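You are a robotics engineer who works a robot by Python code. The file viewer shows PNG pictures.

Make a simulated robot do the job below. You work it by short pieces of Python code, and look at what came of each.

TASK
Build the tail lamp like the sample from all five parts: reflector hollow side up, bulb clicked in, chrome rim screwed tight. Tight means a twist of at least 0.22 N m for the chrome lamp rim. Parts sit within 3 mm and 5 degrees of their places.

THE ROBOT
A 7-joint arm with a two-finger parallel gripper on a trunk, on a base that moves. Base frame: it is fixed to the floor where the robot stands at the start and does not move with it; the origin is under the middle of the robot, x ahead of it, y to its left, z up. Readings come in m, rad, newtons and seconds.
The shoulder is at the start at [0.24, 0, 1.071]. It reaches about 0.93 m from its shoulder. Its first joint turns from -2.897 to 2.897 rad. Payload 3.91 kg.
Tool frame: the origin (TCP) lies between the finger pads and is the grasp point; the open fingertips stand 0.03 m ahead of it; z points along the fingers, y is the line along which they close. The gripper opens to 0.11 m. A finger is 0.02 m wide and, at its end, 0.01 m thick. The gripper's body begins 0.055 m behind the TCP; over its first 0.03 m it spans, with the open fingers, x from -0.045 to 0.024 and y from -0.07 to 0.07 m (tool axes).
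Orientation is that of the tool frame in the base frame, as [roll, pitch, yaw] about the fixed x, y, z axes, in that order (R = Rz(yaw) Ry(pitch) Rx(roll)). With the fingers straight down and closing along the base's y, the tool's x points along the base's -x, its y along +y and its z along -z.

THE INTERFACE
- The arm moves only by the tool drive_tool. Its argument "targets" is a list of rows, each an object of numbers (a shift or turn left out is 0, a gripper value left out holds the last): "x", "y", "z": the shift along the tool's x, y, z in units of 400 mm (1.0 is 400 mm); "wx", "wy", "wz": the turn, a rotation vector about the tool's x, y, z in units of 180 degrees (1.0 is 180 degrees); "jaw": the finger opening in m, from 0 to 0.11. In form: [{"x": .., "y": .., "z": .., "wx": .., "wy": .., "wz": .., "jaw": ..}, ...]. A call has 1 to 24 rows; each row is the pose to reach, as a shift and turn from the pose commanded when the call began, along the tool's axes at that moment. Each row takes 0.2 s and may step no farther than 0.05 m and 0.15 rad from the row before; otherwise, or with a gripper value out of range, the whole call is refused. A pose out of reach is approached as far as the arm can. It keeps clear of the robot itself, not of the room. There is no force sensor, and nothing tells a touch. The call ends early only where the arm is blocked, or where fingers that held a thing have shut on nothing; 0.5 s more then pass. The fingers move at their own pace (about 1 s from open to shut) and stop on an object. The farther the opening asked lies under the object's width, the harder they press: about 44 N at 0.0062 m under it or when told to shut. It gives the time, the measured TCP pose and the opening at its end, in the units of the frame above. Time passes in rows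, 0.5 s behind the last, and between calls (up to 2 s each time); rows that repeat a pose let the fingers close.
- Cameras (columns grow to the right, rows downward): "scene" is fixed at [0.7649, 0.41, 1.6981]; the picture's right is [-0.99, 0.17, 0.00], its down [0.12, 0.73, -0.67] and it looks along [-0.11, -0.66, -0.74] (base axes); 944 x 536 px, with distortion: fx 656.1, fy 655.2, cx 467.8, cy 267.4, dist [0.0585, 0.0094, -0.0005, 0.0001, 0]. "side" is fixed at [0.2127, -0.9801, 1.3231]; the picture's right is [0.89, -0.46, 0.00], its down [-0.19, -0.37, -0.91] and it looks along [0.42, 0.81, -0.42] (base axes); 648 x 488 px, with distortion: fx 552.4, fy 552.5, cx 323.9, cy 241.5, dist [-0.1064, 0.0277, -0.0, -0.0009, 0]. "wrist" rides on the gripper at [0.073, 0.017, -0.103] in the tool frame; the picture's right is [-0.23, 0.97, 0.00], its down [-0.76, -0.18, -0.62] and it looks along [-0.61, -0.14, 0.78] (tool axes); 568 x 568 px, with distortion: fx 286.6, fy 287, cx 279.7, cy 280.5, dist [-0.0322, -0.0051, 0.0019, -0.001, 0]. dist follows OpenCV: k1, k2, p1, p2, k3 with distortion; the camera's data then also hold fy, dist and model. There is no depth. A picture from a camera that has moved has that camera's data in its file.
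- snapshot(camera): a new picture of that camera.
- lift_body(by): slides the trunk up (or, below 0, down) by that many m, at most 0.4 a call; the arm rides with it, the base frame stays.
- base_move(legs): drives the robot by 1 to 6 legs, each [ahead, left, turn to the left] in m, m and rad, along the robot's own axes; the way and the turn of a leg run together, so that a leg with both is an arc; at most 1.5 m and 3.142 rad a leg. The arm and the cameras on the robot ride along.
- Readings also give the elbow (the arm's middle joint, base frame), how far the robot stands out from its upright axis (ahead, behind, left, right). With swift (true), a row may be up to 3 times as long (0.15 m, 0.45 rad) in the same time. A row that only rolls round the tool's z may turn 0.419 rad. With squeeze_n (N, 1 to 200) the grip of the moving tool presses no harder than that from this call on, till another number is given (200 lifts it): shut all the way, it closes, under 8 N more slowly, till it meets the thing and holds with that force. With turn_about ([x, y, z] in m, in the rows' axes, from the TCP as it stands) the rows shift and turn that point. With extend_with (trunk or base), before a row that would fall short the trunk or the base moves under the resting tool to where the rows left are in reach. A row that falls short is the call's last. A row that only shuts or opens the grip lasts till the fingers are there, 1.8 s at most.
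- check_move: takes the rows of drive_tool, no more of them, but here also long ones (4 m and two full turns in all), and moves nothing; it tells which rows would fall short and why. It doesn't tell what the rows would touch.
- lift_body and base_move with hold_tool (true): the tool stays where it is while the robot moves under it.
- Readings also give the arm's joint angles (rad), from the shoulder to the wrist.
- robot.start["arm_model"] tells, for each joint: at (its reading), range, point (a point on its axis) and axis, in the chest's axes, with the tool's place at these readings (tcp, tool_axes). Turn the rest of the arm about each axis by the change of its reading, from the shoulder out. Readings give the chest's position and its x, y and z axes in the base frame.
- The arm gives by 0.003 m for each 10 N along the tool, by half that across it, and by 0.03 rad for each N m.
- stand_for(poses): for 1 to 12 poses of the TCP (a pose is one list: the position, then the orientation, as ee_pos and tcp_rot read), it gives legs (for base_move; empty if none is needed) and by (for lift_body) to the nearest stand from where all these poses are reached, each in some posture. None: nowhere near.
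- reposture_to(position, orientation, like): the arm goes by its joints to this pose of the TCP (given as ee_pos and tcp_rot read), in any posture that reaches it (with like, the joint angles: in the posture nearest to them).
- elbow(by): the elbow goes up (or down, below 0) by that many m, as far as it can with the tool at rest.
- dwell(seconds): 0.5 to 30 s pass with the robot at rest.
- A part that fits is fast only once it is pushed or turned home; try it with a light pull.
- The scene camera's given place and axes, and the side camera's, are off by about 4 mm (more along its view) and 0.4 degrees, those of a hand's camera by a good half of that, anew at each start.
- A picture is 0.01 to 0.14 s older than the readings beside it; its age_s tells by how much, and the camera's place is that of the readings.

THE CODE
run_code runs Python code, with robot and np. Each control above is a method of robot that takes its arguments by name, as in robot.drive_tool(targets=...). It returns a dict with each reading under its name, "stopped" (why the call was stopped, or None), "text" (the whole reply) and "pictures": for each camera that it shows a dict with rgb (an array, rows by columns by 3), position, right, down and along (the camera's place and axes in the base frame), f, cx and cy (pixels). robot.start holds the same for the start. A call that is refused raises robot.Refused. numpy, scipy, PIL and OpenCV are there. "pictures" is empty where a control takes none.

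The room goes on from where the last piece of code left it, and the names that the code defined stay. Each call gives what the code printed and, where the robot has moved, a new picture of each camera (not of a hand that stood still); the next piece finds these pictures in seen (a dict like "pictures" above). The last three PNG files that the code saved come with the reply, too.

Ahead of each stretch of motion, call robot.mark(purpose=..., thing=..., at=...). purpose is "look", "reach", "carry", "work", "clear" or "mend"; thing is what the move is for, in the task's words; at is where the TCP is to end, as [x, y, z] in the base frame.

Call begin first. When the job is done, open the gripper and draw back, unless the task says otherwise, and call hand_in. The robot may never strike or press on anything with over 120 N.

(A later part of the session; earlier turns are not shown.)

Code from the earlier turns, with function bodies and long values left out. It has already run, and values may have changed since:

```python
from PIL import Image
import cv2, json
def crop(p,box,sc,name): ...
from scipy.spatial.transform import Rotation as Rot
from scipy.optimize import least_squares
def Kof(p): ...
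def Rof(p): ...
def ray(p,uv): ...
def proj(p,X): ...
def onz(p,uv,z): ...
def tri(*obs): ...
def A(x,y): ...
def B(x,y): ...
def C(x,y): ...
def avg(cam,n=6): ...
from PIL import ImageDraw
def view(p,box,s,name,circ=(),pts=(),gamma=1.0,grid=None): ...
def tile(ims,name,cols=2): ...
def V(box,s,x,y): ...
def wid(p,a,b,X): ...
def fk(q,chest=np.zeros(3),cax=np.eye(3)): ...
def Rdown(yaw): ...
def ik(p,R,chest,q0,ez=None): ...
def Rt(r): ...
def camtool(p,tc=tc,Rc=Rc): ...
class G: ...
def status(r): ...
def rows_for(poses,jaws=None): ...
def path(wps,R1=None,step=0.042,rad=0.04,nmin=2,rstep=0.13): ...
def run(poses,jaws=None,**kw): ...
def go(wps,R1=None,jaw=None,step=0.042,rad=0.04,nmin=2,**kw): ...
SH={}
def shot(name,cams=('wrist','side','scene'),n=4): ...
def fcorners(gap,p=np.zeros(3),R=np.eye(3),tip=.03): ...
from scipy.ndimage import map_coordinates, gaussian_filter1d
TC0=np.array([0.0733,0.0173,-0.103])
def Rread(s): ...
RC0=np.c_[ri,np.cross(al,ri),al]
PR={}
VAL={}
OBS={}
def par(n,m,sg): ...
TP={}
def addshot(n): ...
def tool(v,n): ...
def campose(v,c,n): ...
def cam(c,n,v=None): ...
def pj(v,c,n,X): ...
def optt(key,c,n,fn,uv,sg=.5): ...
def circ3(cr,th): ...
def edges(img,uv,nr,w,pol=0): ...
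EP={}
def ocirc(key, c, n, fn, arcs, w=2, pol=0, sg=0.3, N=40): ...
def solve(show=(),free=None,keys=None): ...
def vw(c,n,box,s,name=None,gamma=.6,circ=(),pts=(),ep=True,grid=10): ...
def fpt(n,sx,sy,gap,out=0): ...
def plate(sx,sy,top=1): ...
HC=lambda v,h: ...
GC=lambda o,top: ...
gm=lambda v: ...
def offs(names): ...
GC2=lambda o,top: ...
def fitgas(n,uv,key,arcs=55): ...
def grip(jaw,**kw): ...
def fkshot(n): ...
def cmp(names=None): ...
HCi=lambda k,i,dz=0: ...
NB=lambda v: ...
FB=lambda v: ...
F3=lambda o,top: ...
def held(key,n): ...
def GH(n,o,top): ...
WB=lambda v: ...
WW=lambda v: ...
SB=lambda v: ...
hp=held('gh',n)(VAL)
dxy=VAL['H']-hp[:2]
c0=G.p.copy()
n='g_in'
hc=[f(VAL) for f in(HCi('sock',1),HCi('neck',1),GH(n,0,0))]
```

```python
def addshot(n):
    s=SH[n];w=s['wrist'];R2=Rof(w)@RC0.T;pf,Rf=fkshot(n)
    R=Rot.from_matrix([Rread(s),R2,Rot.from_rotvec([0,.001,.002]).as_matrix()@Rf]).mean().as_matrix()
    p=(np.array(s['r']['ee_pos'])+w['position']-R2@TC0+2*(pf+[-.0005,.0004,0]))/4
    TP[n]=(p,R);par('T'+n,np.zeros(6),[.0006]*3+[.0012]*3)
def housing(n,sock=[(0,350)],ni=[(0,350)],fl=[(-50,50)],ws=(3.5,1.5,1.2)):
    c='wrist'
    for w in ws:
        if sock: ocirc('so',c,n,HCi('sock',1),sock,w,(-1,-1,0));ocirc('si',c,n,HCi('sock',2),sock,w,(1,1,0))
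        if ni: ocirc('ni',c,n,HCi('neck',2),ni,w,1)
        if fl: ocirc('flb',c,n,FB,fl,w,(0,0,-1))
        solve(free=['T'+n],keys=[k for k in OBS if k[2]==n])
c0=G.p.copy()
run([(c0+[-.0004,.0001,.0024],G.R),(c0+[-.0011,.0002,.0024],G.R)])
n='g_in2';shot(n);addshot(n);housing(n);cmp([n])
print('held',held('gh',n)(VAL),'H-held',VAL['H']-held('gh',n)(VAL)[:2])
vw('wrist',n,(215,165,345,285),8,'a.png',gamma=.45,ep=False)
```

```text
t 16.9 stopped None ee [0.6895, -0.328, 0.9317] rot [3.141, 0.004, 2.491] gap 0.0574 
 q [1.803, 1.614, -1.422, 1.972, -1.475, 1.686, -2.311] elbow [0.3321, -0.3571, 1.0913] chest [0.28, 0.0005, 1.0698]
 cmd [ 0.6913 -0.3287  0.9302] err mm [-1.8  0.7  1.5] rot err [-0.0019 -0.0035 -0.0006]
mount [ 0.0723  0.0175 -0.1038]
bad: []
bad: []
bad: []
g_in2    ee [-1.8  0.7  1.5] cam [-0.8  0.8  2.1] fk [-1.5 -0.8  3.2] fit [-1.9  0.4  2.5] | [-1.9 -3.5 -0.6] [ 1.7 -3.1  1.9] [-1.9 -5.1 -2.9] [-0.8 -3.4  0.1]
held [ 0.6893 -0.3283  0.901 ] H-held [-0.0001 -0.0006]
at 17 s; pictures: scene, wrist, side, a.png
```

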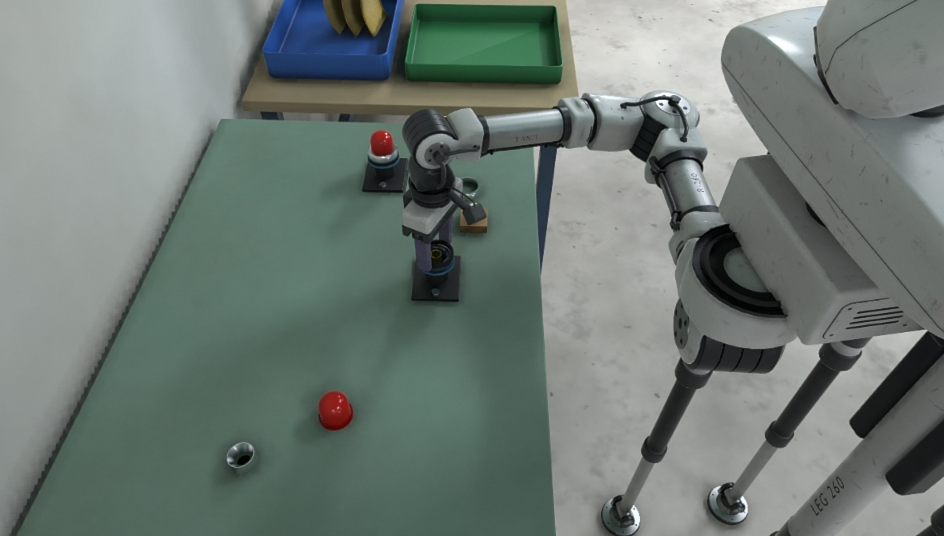

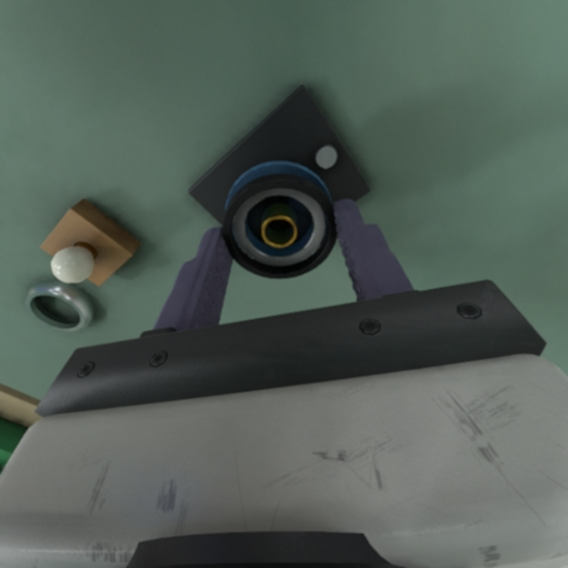

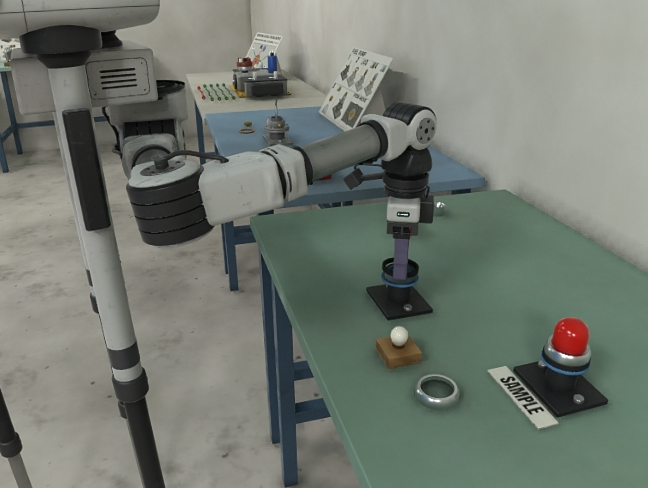

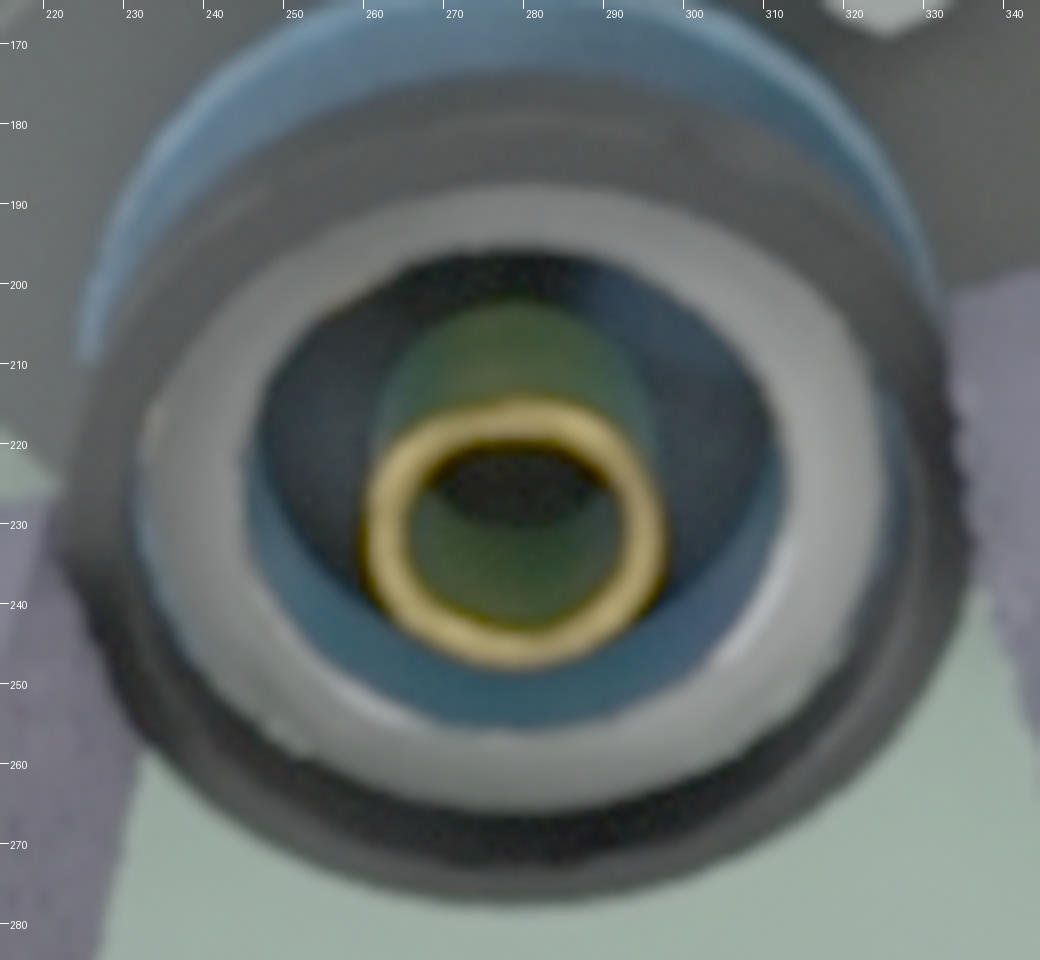

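```python
def circ3(cr,th):
    L=np.c_[cr[3]*np.cos(th),cr[3]*np.sin(th),0*th]
    if len(cr)>4 and isinstance(cr[4],np.ndarray): L=L@cr[4].T
    return L+np.array(cr[:3])
def vw(c,n,box,s,name=None,gamma=.6,circ=(),pts=(),ep=True,grid=10):
    im=view(cam(c,n),box,s,None,(),pts,gamma,grid);d=ImageDraw.Draw(im)
    def dot(u,v,r,col): u=(u-box[0]+.5)*s-.5;v=(v-box[1]+.5)*s-.5;d.ellipse((u-r,v-r,u+r,v+r),fill=col)
    for i,cr in enumerate(circ):
        for u,v in pj(VAL,c,n,circ3(cr,np.linspace(0,2*np.pi,48,endpoint=False))): dot(u,v,1,[(255,255,0),(0,255,255),(255,128,255)][i%3])
    if ep:
        for (k,c2,n2),e in EP.items():
            if c2==c and n2==n and (k,c2,n2) in OBS:
                for u,v in e: dot(u,v,1.5,(255,0,0))
    if name: im.save(name)
    return im
old=SH['g_in2']['wrist']['rgb'].astype(float)
n='g_in3';shot(n);addshot(n);print(np.abs(SH[n]['wrist']['rgb']-old)[150:290,210:350].mean());housing(n);cmp([n])
def body(key):  # pose: x,y,z of the bottom centre, tilt about x,y
    def F(h,r):
        def f(v):
            b=v[key];R=cv2.Rodrigues(np.array([b[3],b[4],0.]))[0];hh=h(v) if callable(h) else h;rr=r(v) if callable(r) else r
            return (*(b[:3]+R[:,2]*hh),rr,R)
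        return f
    return F
def fitg(n):
    key='gp'+n;par(key,[*held('gh',n)(VAL),0,0],[.001]*3+[.05]*2);F=body(key)
    Q=lambda o,t:F(lambda v:t*v['gasd'][2],lambda v:v['gasd'][0 if o else 1])
    for w in(2,1.3):
        c='wrist';ocirc('go1',c,n,Q(1,1),[(125,235)],w,1);ocirc('gi0',c,n,Q(0,0),[(120,240)],w,-1);ocirc('gi1',c,n,Q(0,1),[(-55,55)],w,-1);ocirc('go0',c,n,Q(1,0),[(-55,55)],w,(0,0,1))
        c='side';ocirc('go1',c,n,Q(1,1),[(95,150),(210,265)],w,1);ocirc('go0',c,n,Q(1,0),[(30,85),(-85,-30)],w,1)
        c='scene';ocirc('go1',c,n,Q(1,1),[(95,190)],1.3,1);ocirc('go0',c,n,Q(1,0),[(-5,85)],1.3,1)
        solve([key],free=[key,'T'+n],keys=[k for k in OBS if k[2]==n])
    print(n,'H-g',VAL['H']-VAL[key][:2]);return Q
fitg('g_in');Q=fitg(n)
vw('wrist',n,(215,165,345,285),8,'a.png',gamma=.45,ep=False)
tile([vw('side',n,(375,250,425,295),16,ep=False),vw('scene',n,(410,232,460,277),16,ep=False)],'b.png')
```

```text
mount [ 0.0723  0.0175 -0.1038]
0.6161734693877551
bad: []
bad: []
bad: []
g_in3    ee [-1.8  0.7  1.5] cam [-0.8  0.8  2.1] fk [-1.5 -0.8  3.2] fit [-1.9  0.4  2.5] | [-1.9 -3.5 -0.6] [ 1.7 -3.1  1.9] [-1.9 -5.1 -2.9] [-0.8 -3.4  0.1]
gpg_in [ 0.6902 -0.3291  0.9005 -0.0029  0.0198] +-mm [0.08 0.09 0.15 4.63 4.85]
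bad: []
gpg_in [ 0.6902 -0.3291  0.9005 -0.0019  0.0199] +-mm [0.08 0.09 0.15 4.61 4.85]
bad: []
g_in H-g [-0.0009  0.0002]
gpg_in3 [ 0.6893 -0.3283  0.9009  0.0125  0.0327] +-mm [0.08 0.09 0.15 4.44 4.63]
bad: []
gpg_in3 [ 0.6893 -0.3283  0.9009  0.012   0.0329] +-mm [0.08 0.09 0.15 4.43 4.63]
bad: []
g_in3 H-g [-0.     -0.0006]
at 17 s; pictures: a.png, b.png
```

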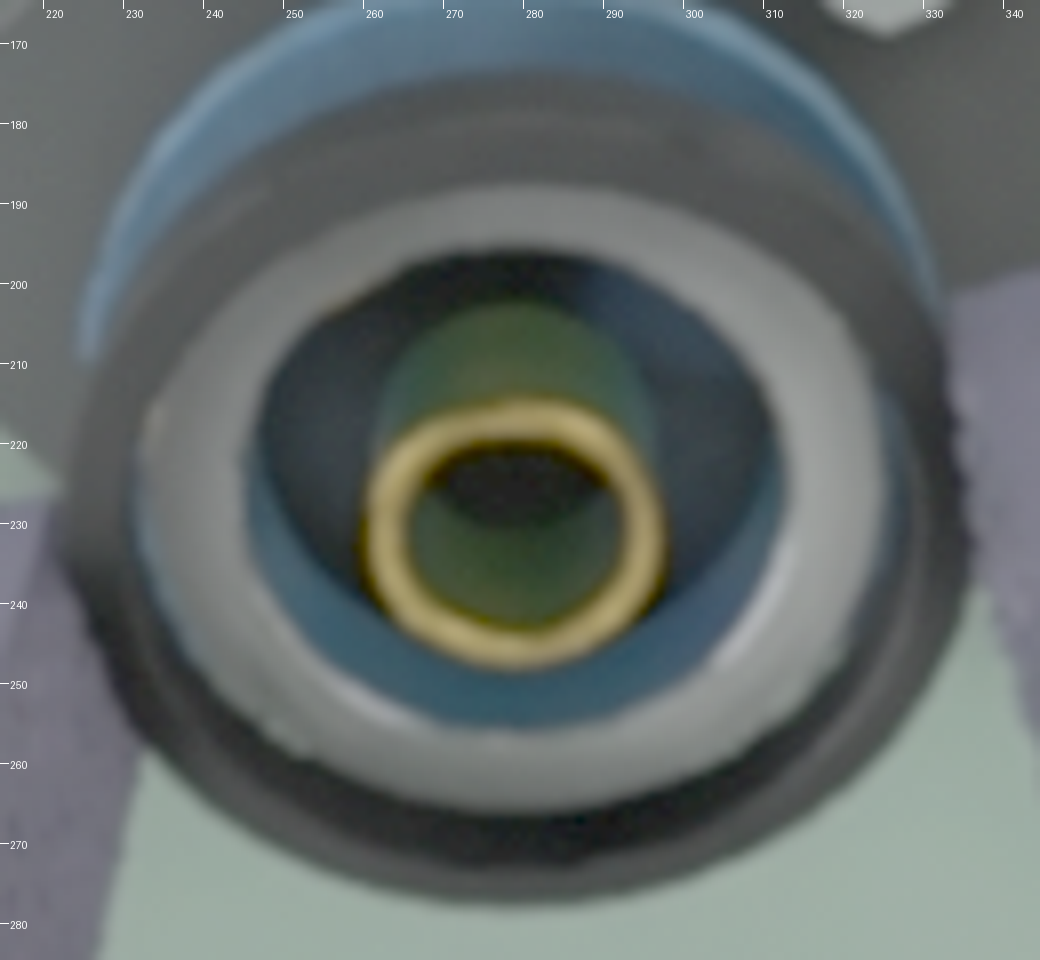

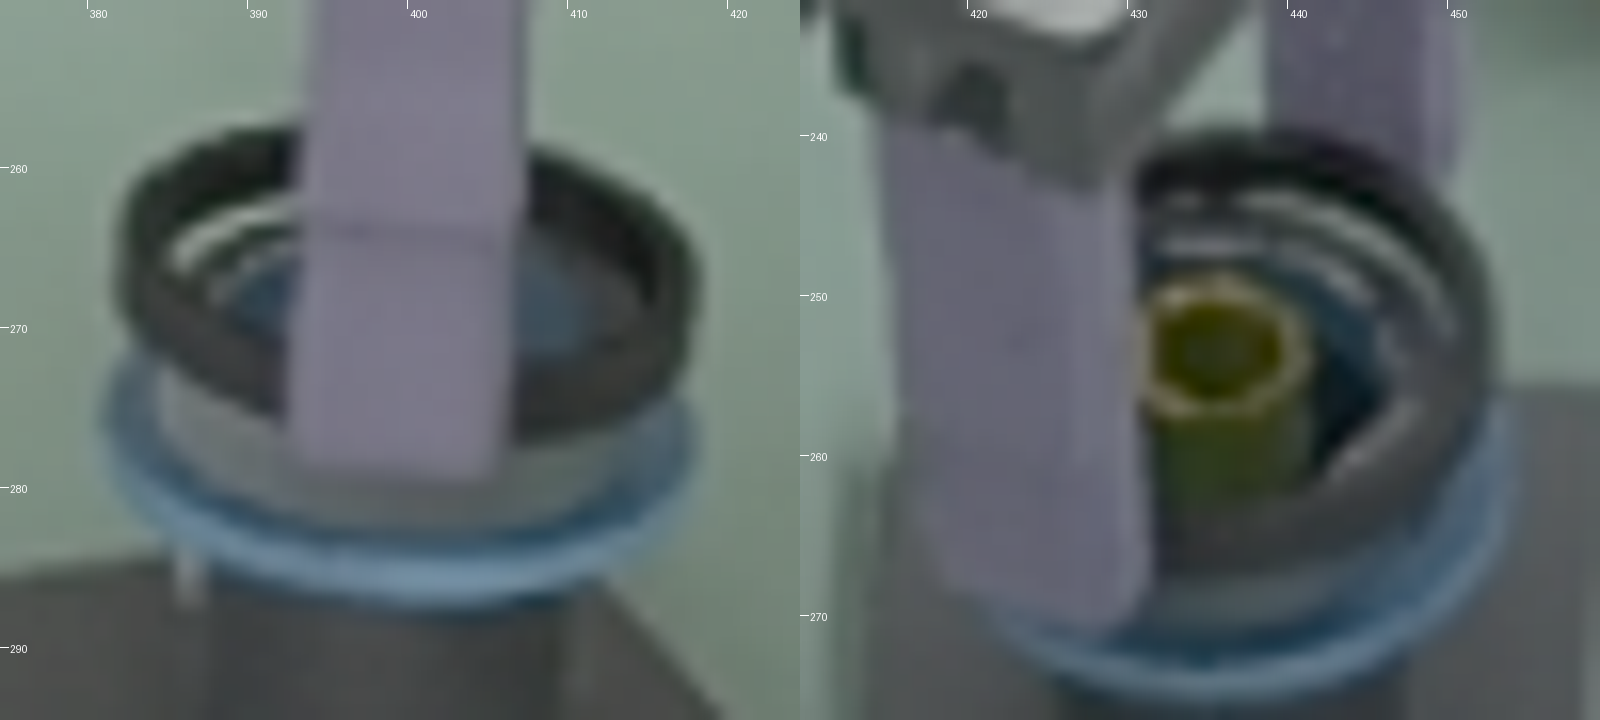

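```python
def reg(c,a,b,box,init=(0,0)):
    I=cv2.GaussianBlur(SH[a][c]['rgb'].astype(float),(0,0),.7);J=cv2.GaussianBlur(SH[b][c]['rgb'].astype(float),(0,0),.7)
    yy,xx=np.mgrid[box[1]:box[3],box[0]:box[2]]
    def f(x): return np.concatenate([(map_coordinates(J[...,k],[yy+x[1],xx+x[0]],order=3,prefilter=False)*x[2]+x[3]-map_coordinates(I[...,k],[yy,xx],order=3,prefilter=False)).ravel() for k in range(3)])
    return least_squares(f,[init[0]+.01,init[1]+.01,1,0.01],loss='soft_l1',f_scale=3,diff_step=1e-3).x[:2]
for c,boxes in dict(side=[(390,200,432,236),(390,238,414,256),(365,290,435,322),(375,325,425,370),(515,315,610,415)],scene=[(402,192,452,232),(456,198,486,220),(412,240,432,258),(410,278,462,303),(360,128,400,195)],wrist=[(250,80,350,150),(40,195,145,285),(312,140,342,170),(245,195,312,255),(340,300,500,350),(70,340,180,380)]).items():
    for b in boxes: print(c,b,reg(c,'g_in','g_in3',b))
g=lambda n,c:cv2.cvtColor(SH[n][c]['rgb'],cv2.COLOR_RGB2GRAY)
fl=cv2.calcOpticalFlowFarneback(g('g_in','scene'),g('g_in3','scene'),None,.5,1,9,3,5,1.1,0)
Image.fromarray(np.clip(128+fl[...,0]*200,0,255).astype(np.uint8)).save('a.png')
tile([vw('side',m,(375,250,425,295),14,ep=False,circ=[HCi('neck',1)(VAL)]) for m in('start','g_over','g_in','g_in3')],'b.png')
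```

```text
side (390, 200, 432, 236) [-0.7008 -0.0054]
side (390, 238, 414, 256) [-0.6651 -0.1115]
side (365, 290, 435, 322) [0.0002 0.0001]
side (375, 325, 425, 370) [-0.0013  0.0024]
side (515, 315, 610, 415) [ 0.0025 -0.    ]
scene (402, 192, 452, 232) [ 0.6577 -0.2356]
scene (456, 198, 486, 220) [ 0.7799 -0.3377]
scene (412, 240, 432, 258) [ 0.5231 -0.1552]
scene (410, 278, 462, 303) [0.0008 0.0032]
scene (360, 128, 400, 195) [-0.0027 -0.002 ]
wrist (250, 80, 350, 150) [-0.3681  2.3583]
wrist (40, 195, 145, 285) [0.6481 1.5006]
wrist (312, 140, 342, 170) [-0.4475  1.9812]
wrist (245, 195, 312, 255) [0.2477 1.3598]
wrist (340, 300, 500, 350) [-0.0087  0.0095]
wrist (70, 340, 180, 380) [0.0119 0.0149]
at 17 s; pictures: a.png, b.png
```

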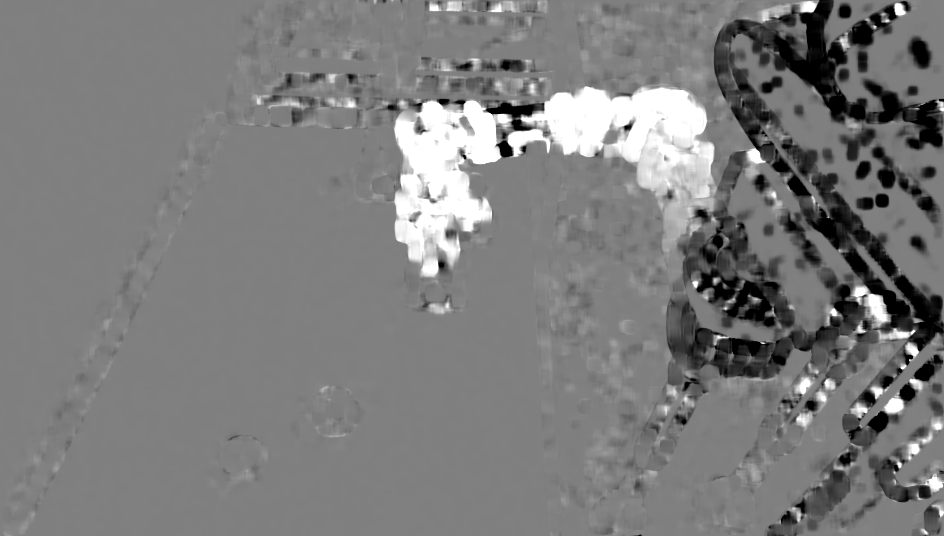

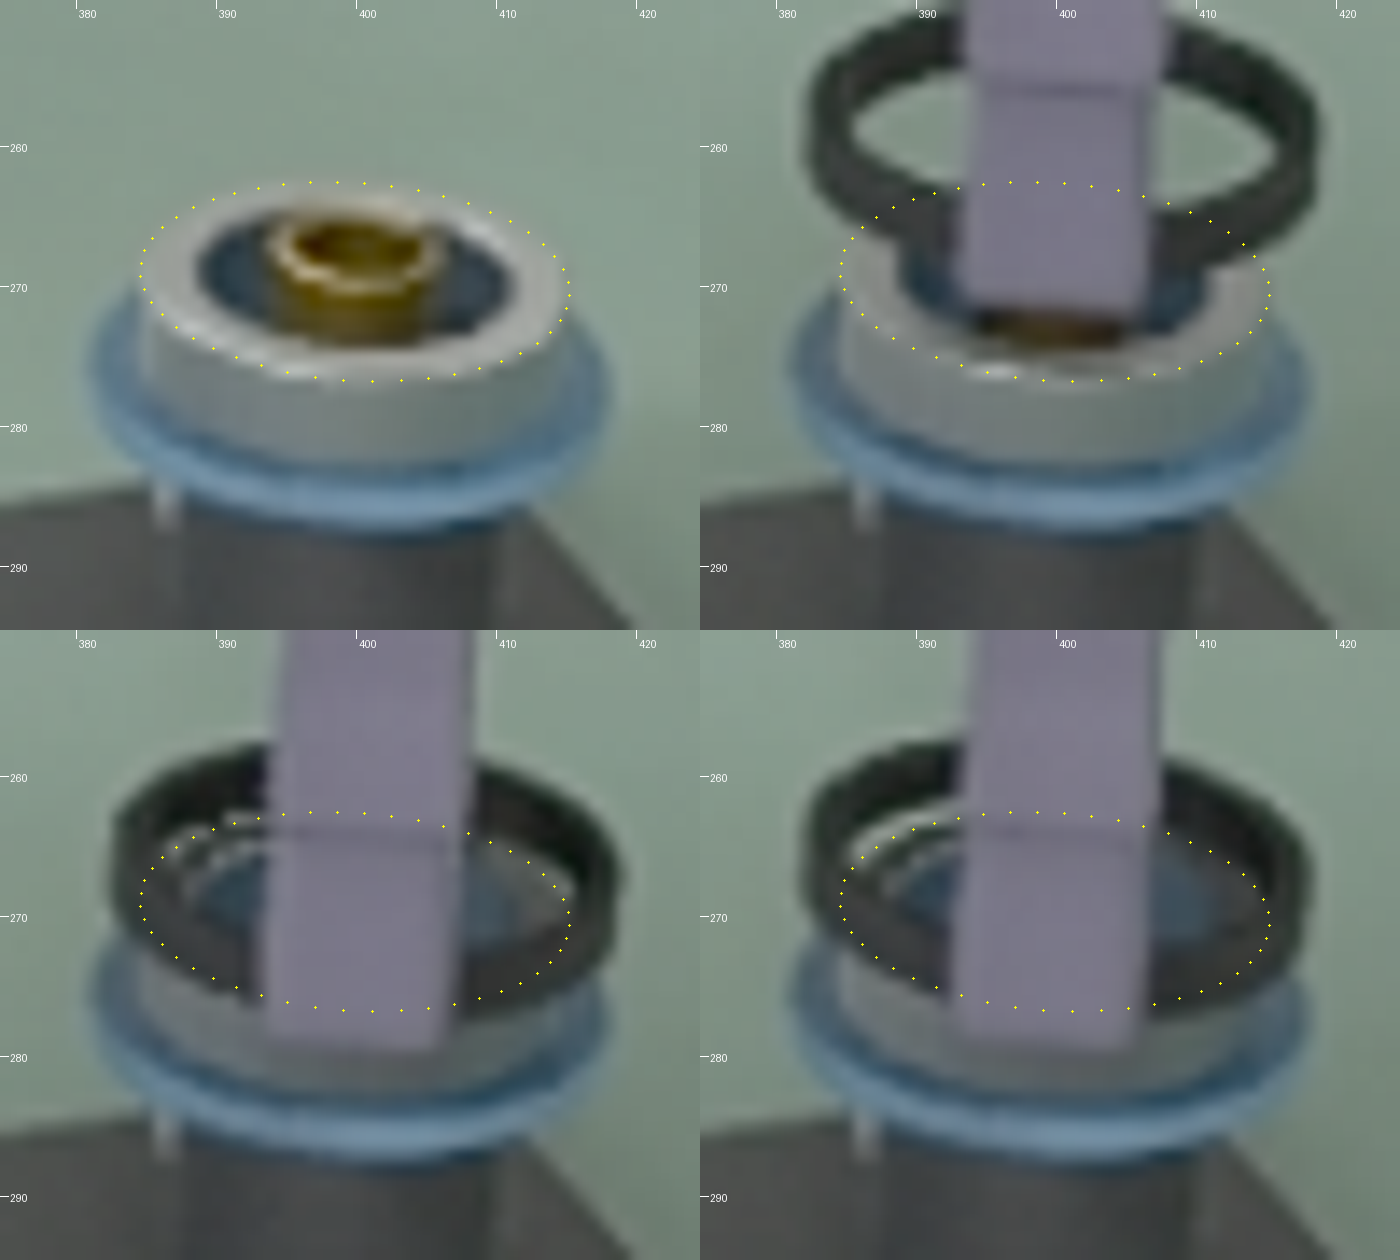

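```python
for k in [k for k in OBS if k[2]=='g_in2']: OBS.pop(k)
c0=G.p.copy()
run([(c0+[0,-.0005,.0003],G.R),(c0+[0,-.0009,0],G.R),(c0+[0,-.0008,-.002],G.R)])
n='g_in4';shot(n);addshot(n);housing(n);cmp([n]);Q=fitg(n)
vw('wrist',n,(215,165,345,285),8,'a.png',gamma=.45,ep=False)
tile([vw('side',n,(375,250,425,295),14,ep=False),vw('scene',n,(410,232,460,277),14,ep=False)],'b.png')
```

```text
t 18.0 stopped None ee [0.6898, -0.3297, 0.9314] rot [-3.141, 0.002, 2.491] gap 0.0574 
 q [1.799, 1.611, -1.428, 1.969, -1.478, 1.684, -2.313] elbow [0.3323, -0.3569, 1.0904] chest [0.28, 0.0005, 1.0699]
 cmd [ 0.6913 -0.3295  0.9282] err mm [-1.5 -0.2  3.2] rot err [-0.0017 -0.0012 -0.0006]
mount [ 0.0725  0.0177 -0.1014]
bad: []
bad: []
bad: []
g_in4    ee [-1.5 -0.2  3.2] cam [-0.7 -0.   1.4] fk [-0.3  0.2  2.2] fit [-1.2  0.3  2.2] | [-1.7 -1.2 -0.6] [ 1.1 -1.  -0.5] [ 0.2 -2.6 -0.4] [ 0.  -1.1  0.2]
gpg_in4 [ 0.6899 -0.3291  0.8987  0.0072  0.0287] +-mm [0.08 0.09 0.15 4.59 4.77]
bad: [(('gi0', 'wrist', 'g_in4'), 1.3), (('go0', 'scene', 'g_in4'), 1.3)]
gpg_in4 [ 0.6899 -0.3292  0.8987  0.007   0.0282] +-mm [0.08 0.09 0.16 4.54 4.78]
bad: []
g_in4 H-g [-0.0007  0.0003]
at 18 s; pictures: scene, wrist, side, a.png, b.png
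```

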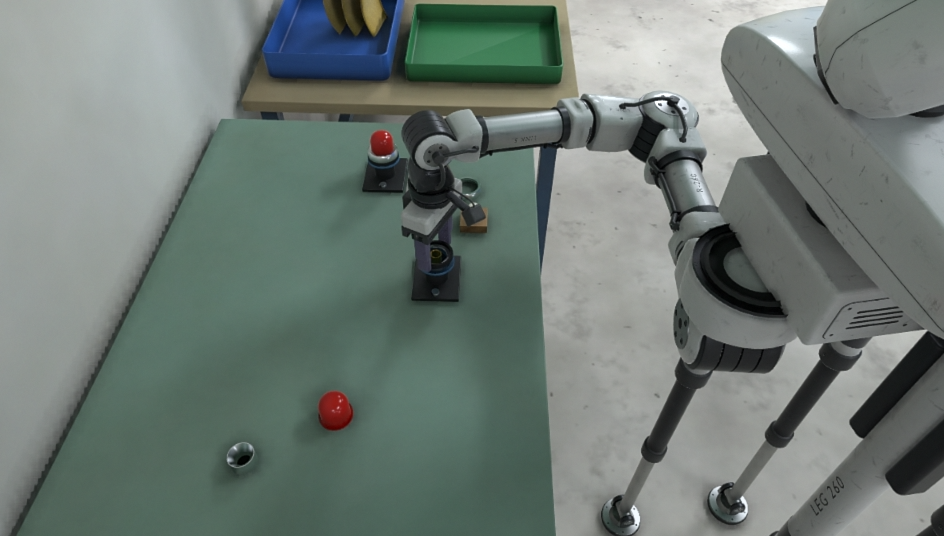

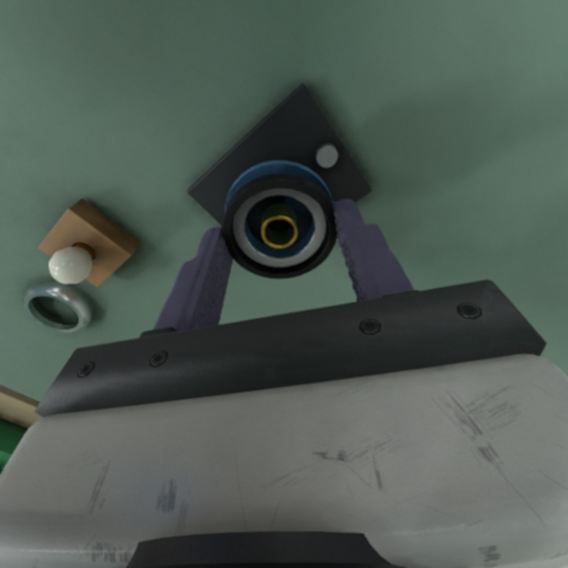

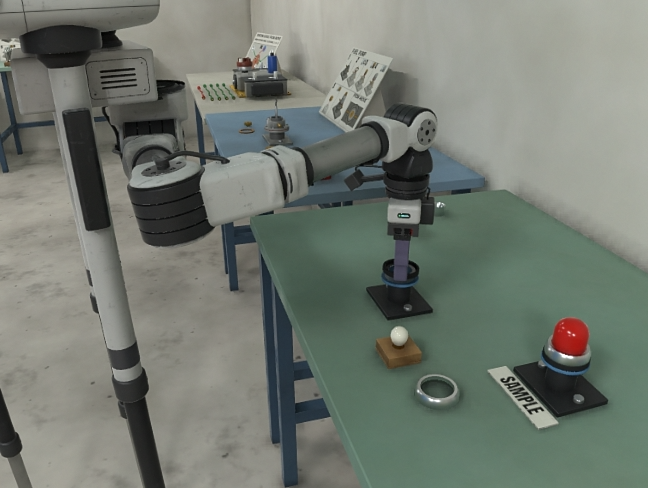

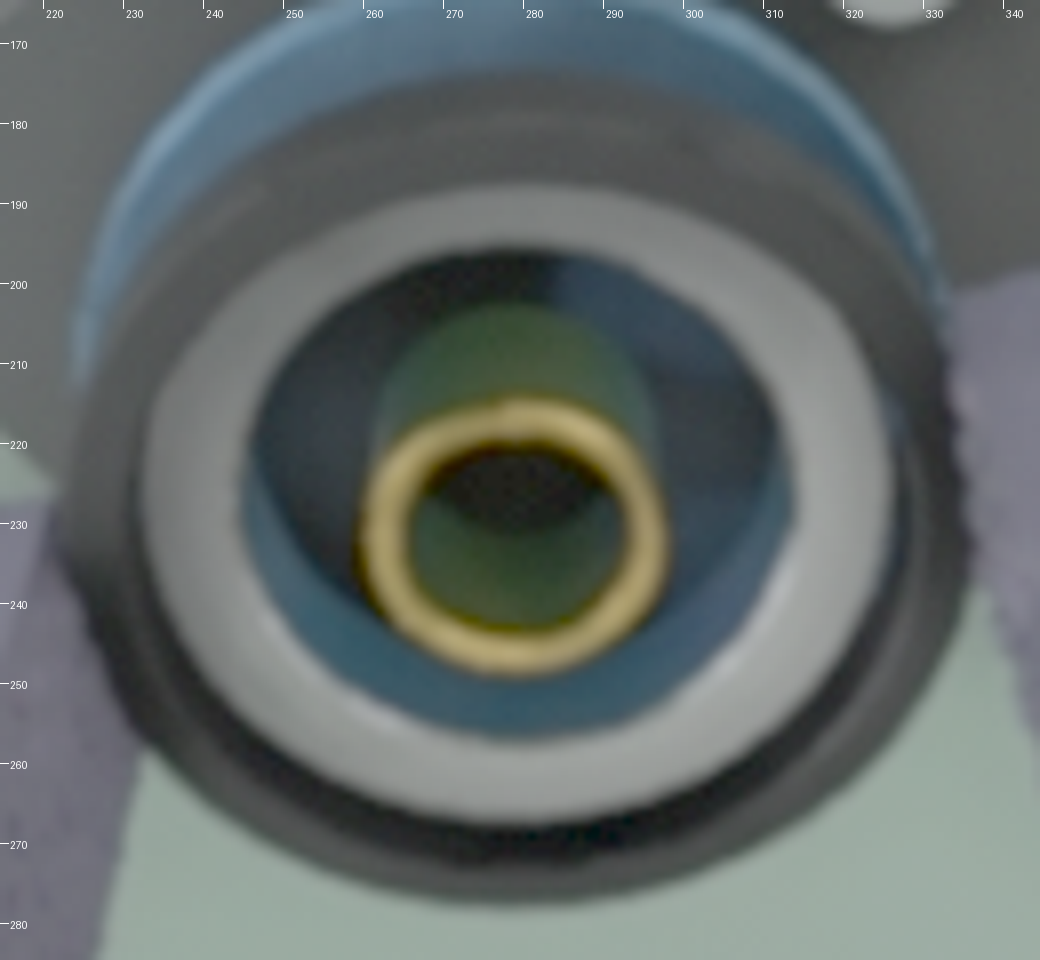

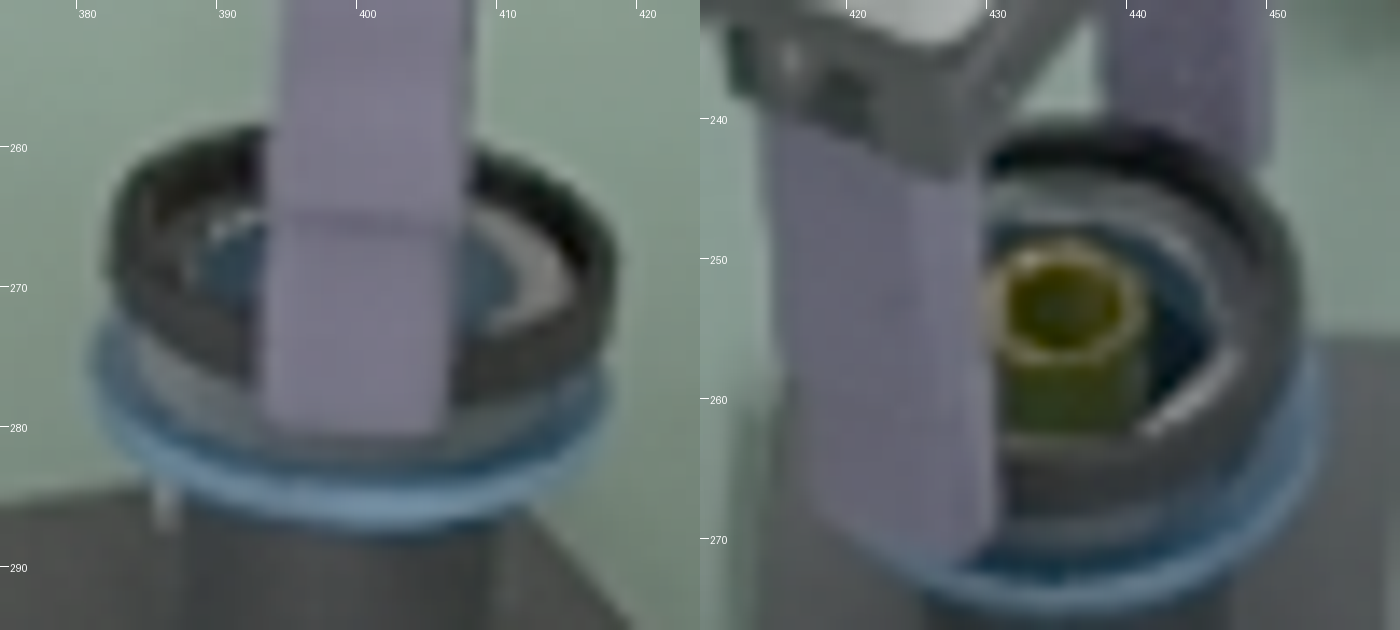

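```python
go([G.p+[-.0005,.0002,-.0103]],step=.005)
n='g_seat';shot(n);addshot(n);housing(n,fl=None);cmp([n]);print(held('gh',n)(VAL))
vw('wrist',n,(205,150,355,290),6,'a.png',gamma=.45,ep=False)
tile([vw('side',n,(375,250,425,295),12,ep=False),vw('scene',n,(410,232,460,277),12,ep=False)],'b.png')
```

```text
t 18.8 stopped None ee [0.6904, -0.3297, 0.9215] rot [3.141, 0.006, 2.491] gap 0.0574 
 q [1.805, 1.6, -1.443, 1.976, -1.496, 1.672, -2.313] elbow [0.3286, -0.3572, 1.0848] chest [0.2798, 0.0006, 1.07]
 cmd [ 0.6908 -0.3293  0.9179] err mm [-0.4 -0.4  3.6] rot err [-0.0032 -0.0051 -0.0006]
mount [ 0.0726  0.0171 -0.1025]
bad: []
bad: []
bad: []
g_seat   ee [-0.4 -0.4  3.6] cam [-0.2 -0.6  2.9] fk [-0.9 -0.8  4. ] fit [-0.6 -0.1  3.2] | [-3.2 -5.1 -0.6] [-0.4 -3.3  0.6] [-2.  -5.1 -2. ] [-1.6 -4.1 -0. ]
[ 0.6901 -0.3295  0.8894]
at 19 s; pictures: scene, wrist, side, a.png, b.png
```

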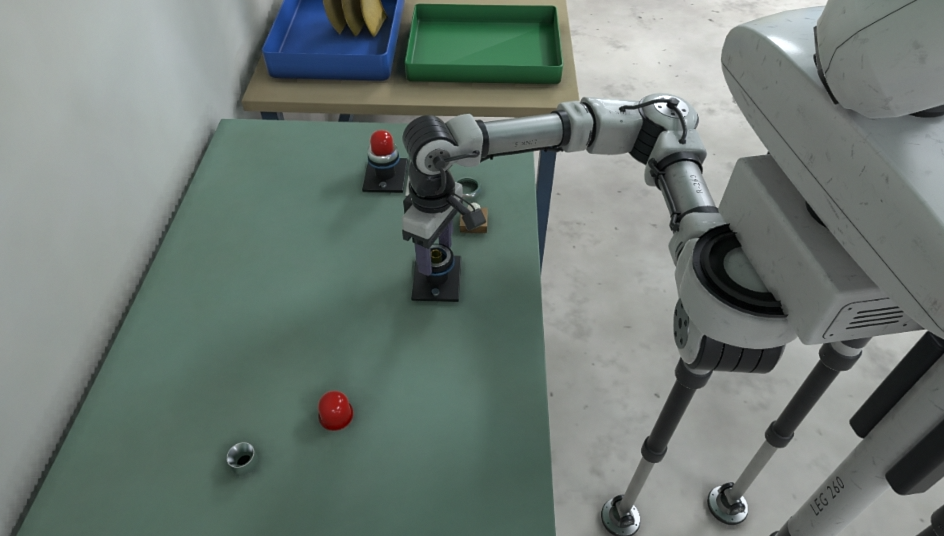

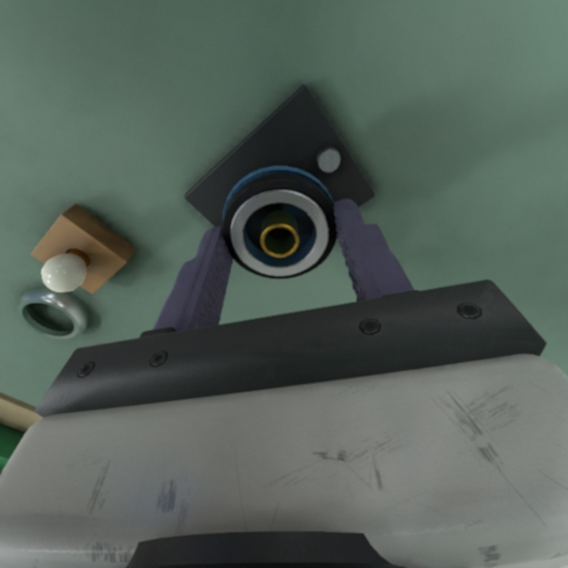

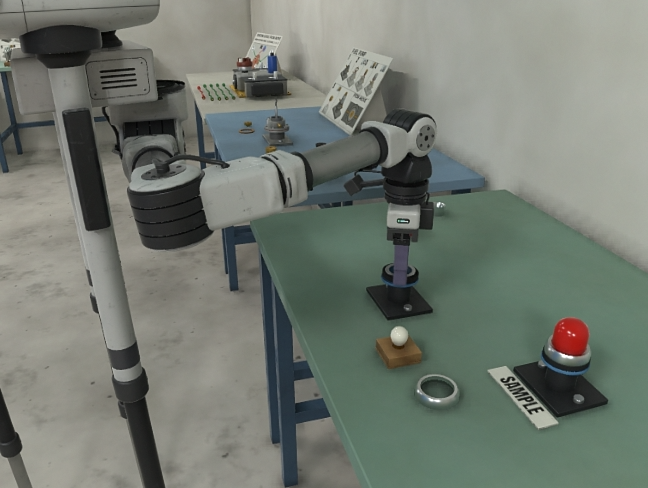

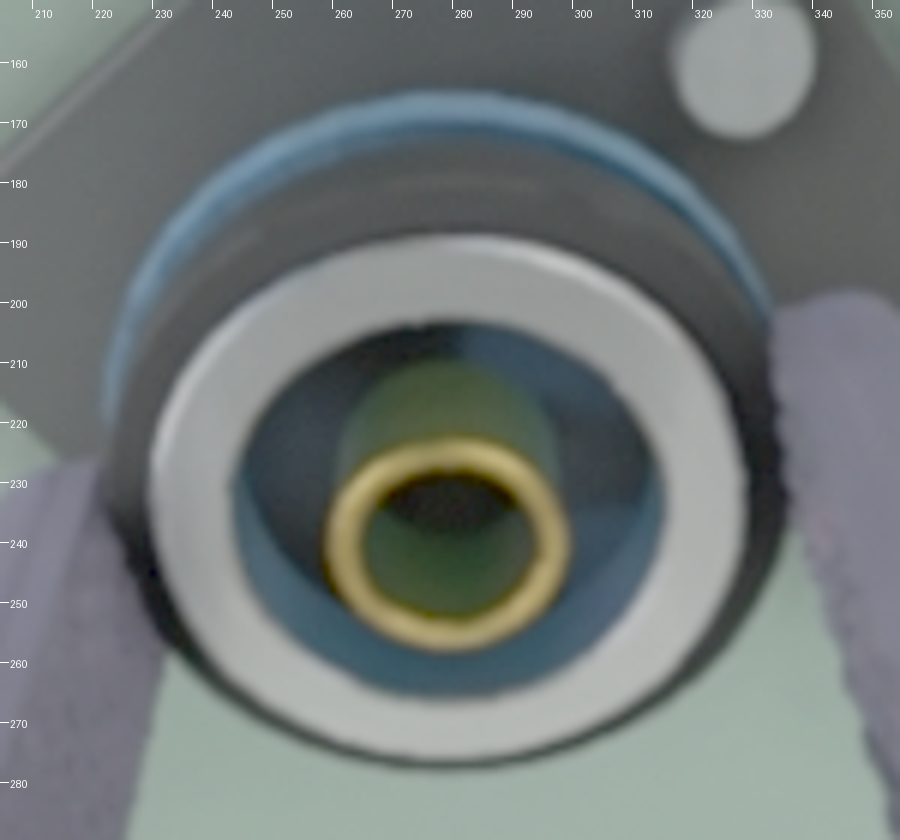

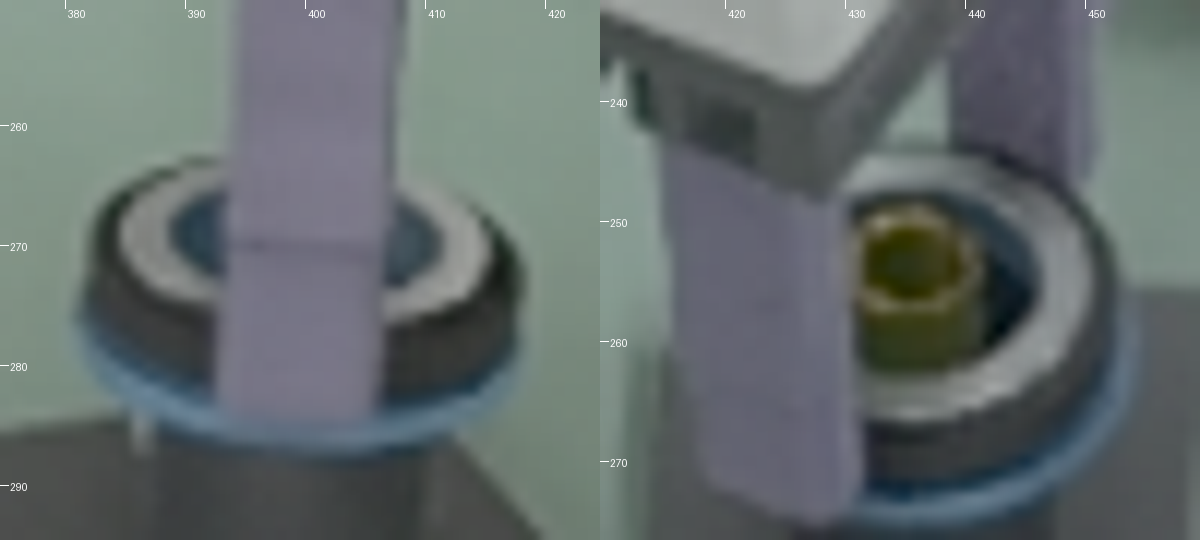

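```python
robot.mark(purpose='clear',thing='gasket',at=[.690,-.329,.96])
grip(.076)
rf=VAL['refl'];d=np.array([-.001,.0003,.0022])
robot.mark(purpose='reach',thing='reflector',at=[float(rf[0]),float(rf[1]),.884])
ps=path([[G.p[0],G.p[1],.965],np.r_[rf[:2]-d[:2],.955],np.r_[rf[:2]-d[:2],.912]],rad=.04)
print(robot.check_move(targets=rows_for(ps))['text'])
run(ps)
n='r_hover';shot(n);addshot(n);cmp([n])
cc=[(*rf,.0178),(*rf[:2],.8406,.0178)]
vw('wrist',n,(225,150,335,260),9,'a.png',gamma=.7,circ=cc)
tile([vw('side',n,(375,250,425,295),12,ep=False),vw('scene',n,(410,232,460,277),12,ep=False),vw('side',n,(412,175,462,220),12,circ=cc),vw('scene',n,(205,420,275,483),8.5,circ=cc)],'b.png')
```

```text
t 19.8 stopped None ee [0.6899, -0.3295, 0.9182] rot [-3.138, -0.001, 2.491] gap 0.0761 
 q [1.801, 1.6, -1.449, 1.972, -1.497, 1.674, -2.313] elbow [0.3307, -0.3596, 1.086] chest [0.28, 0.0005, 1.0699]
 cmd [ 0.6908 -0.3293  0.9179] err mm [-0.9 -0.2  0.3] rot err [-0.0023  0.003  -0.0006]
every row is in reach
t 23.2 stopped None ee [0.9943, -0.0435, 0.9138] rot [-3.14, -0.001, 2.491] gap 0.0761 
 q [0.716, 1.655, -1.557, 1.285, -1.496, 1.611, -1.916] elbow [0.6718, -0.2083, 1.1007] chest [0.2801, 0.0004, 1.0703]
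 cmd [ 0.9957 -0.0431  0.912 ] err mm [-1.4 -0.4  1.8] rot err [-0.0007  0.0018 -0.0006]
mount [ 0.0732  0.0175 -0.1019]
r_hover  ee [-1.4 -0.4  1.8] cam [-1.4 -0.2  0.6] fk [-0.7 -1.7  0.8] fit [-1.3 -0.8  1. ] | [-0.7  1.8 -0.6] [-0.8  3.7  1.2] [-3.6  1.5 -4.8] [-1.7  2.7 -0.7]
at 23 s; pictures: scene, wrist, side, a.png, b.png
```

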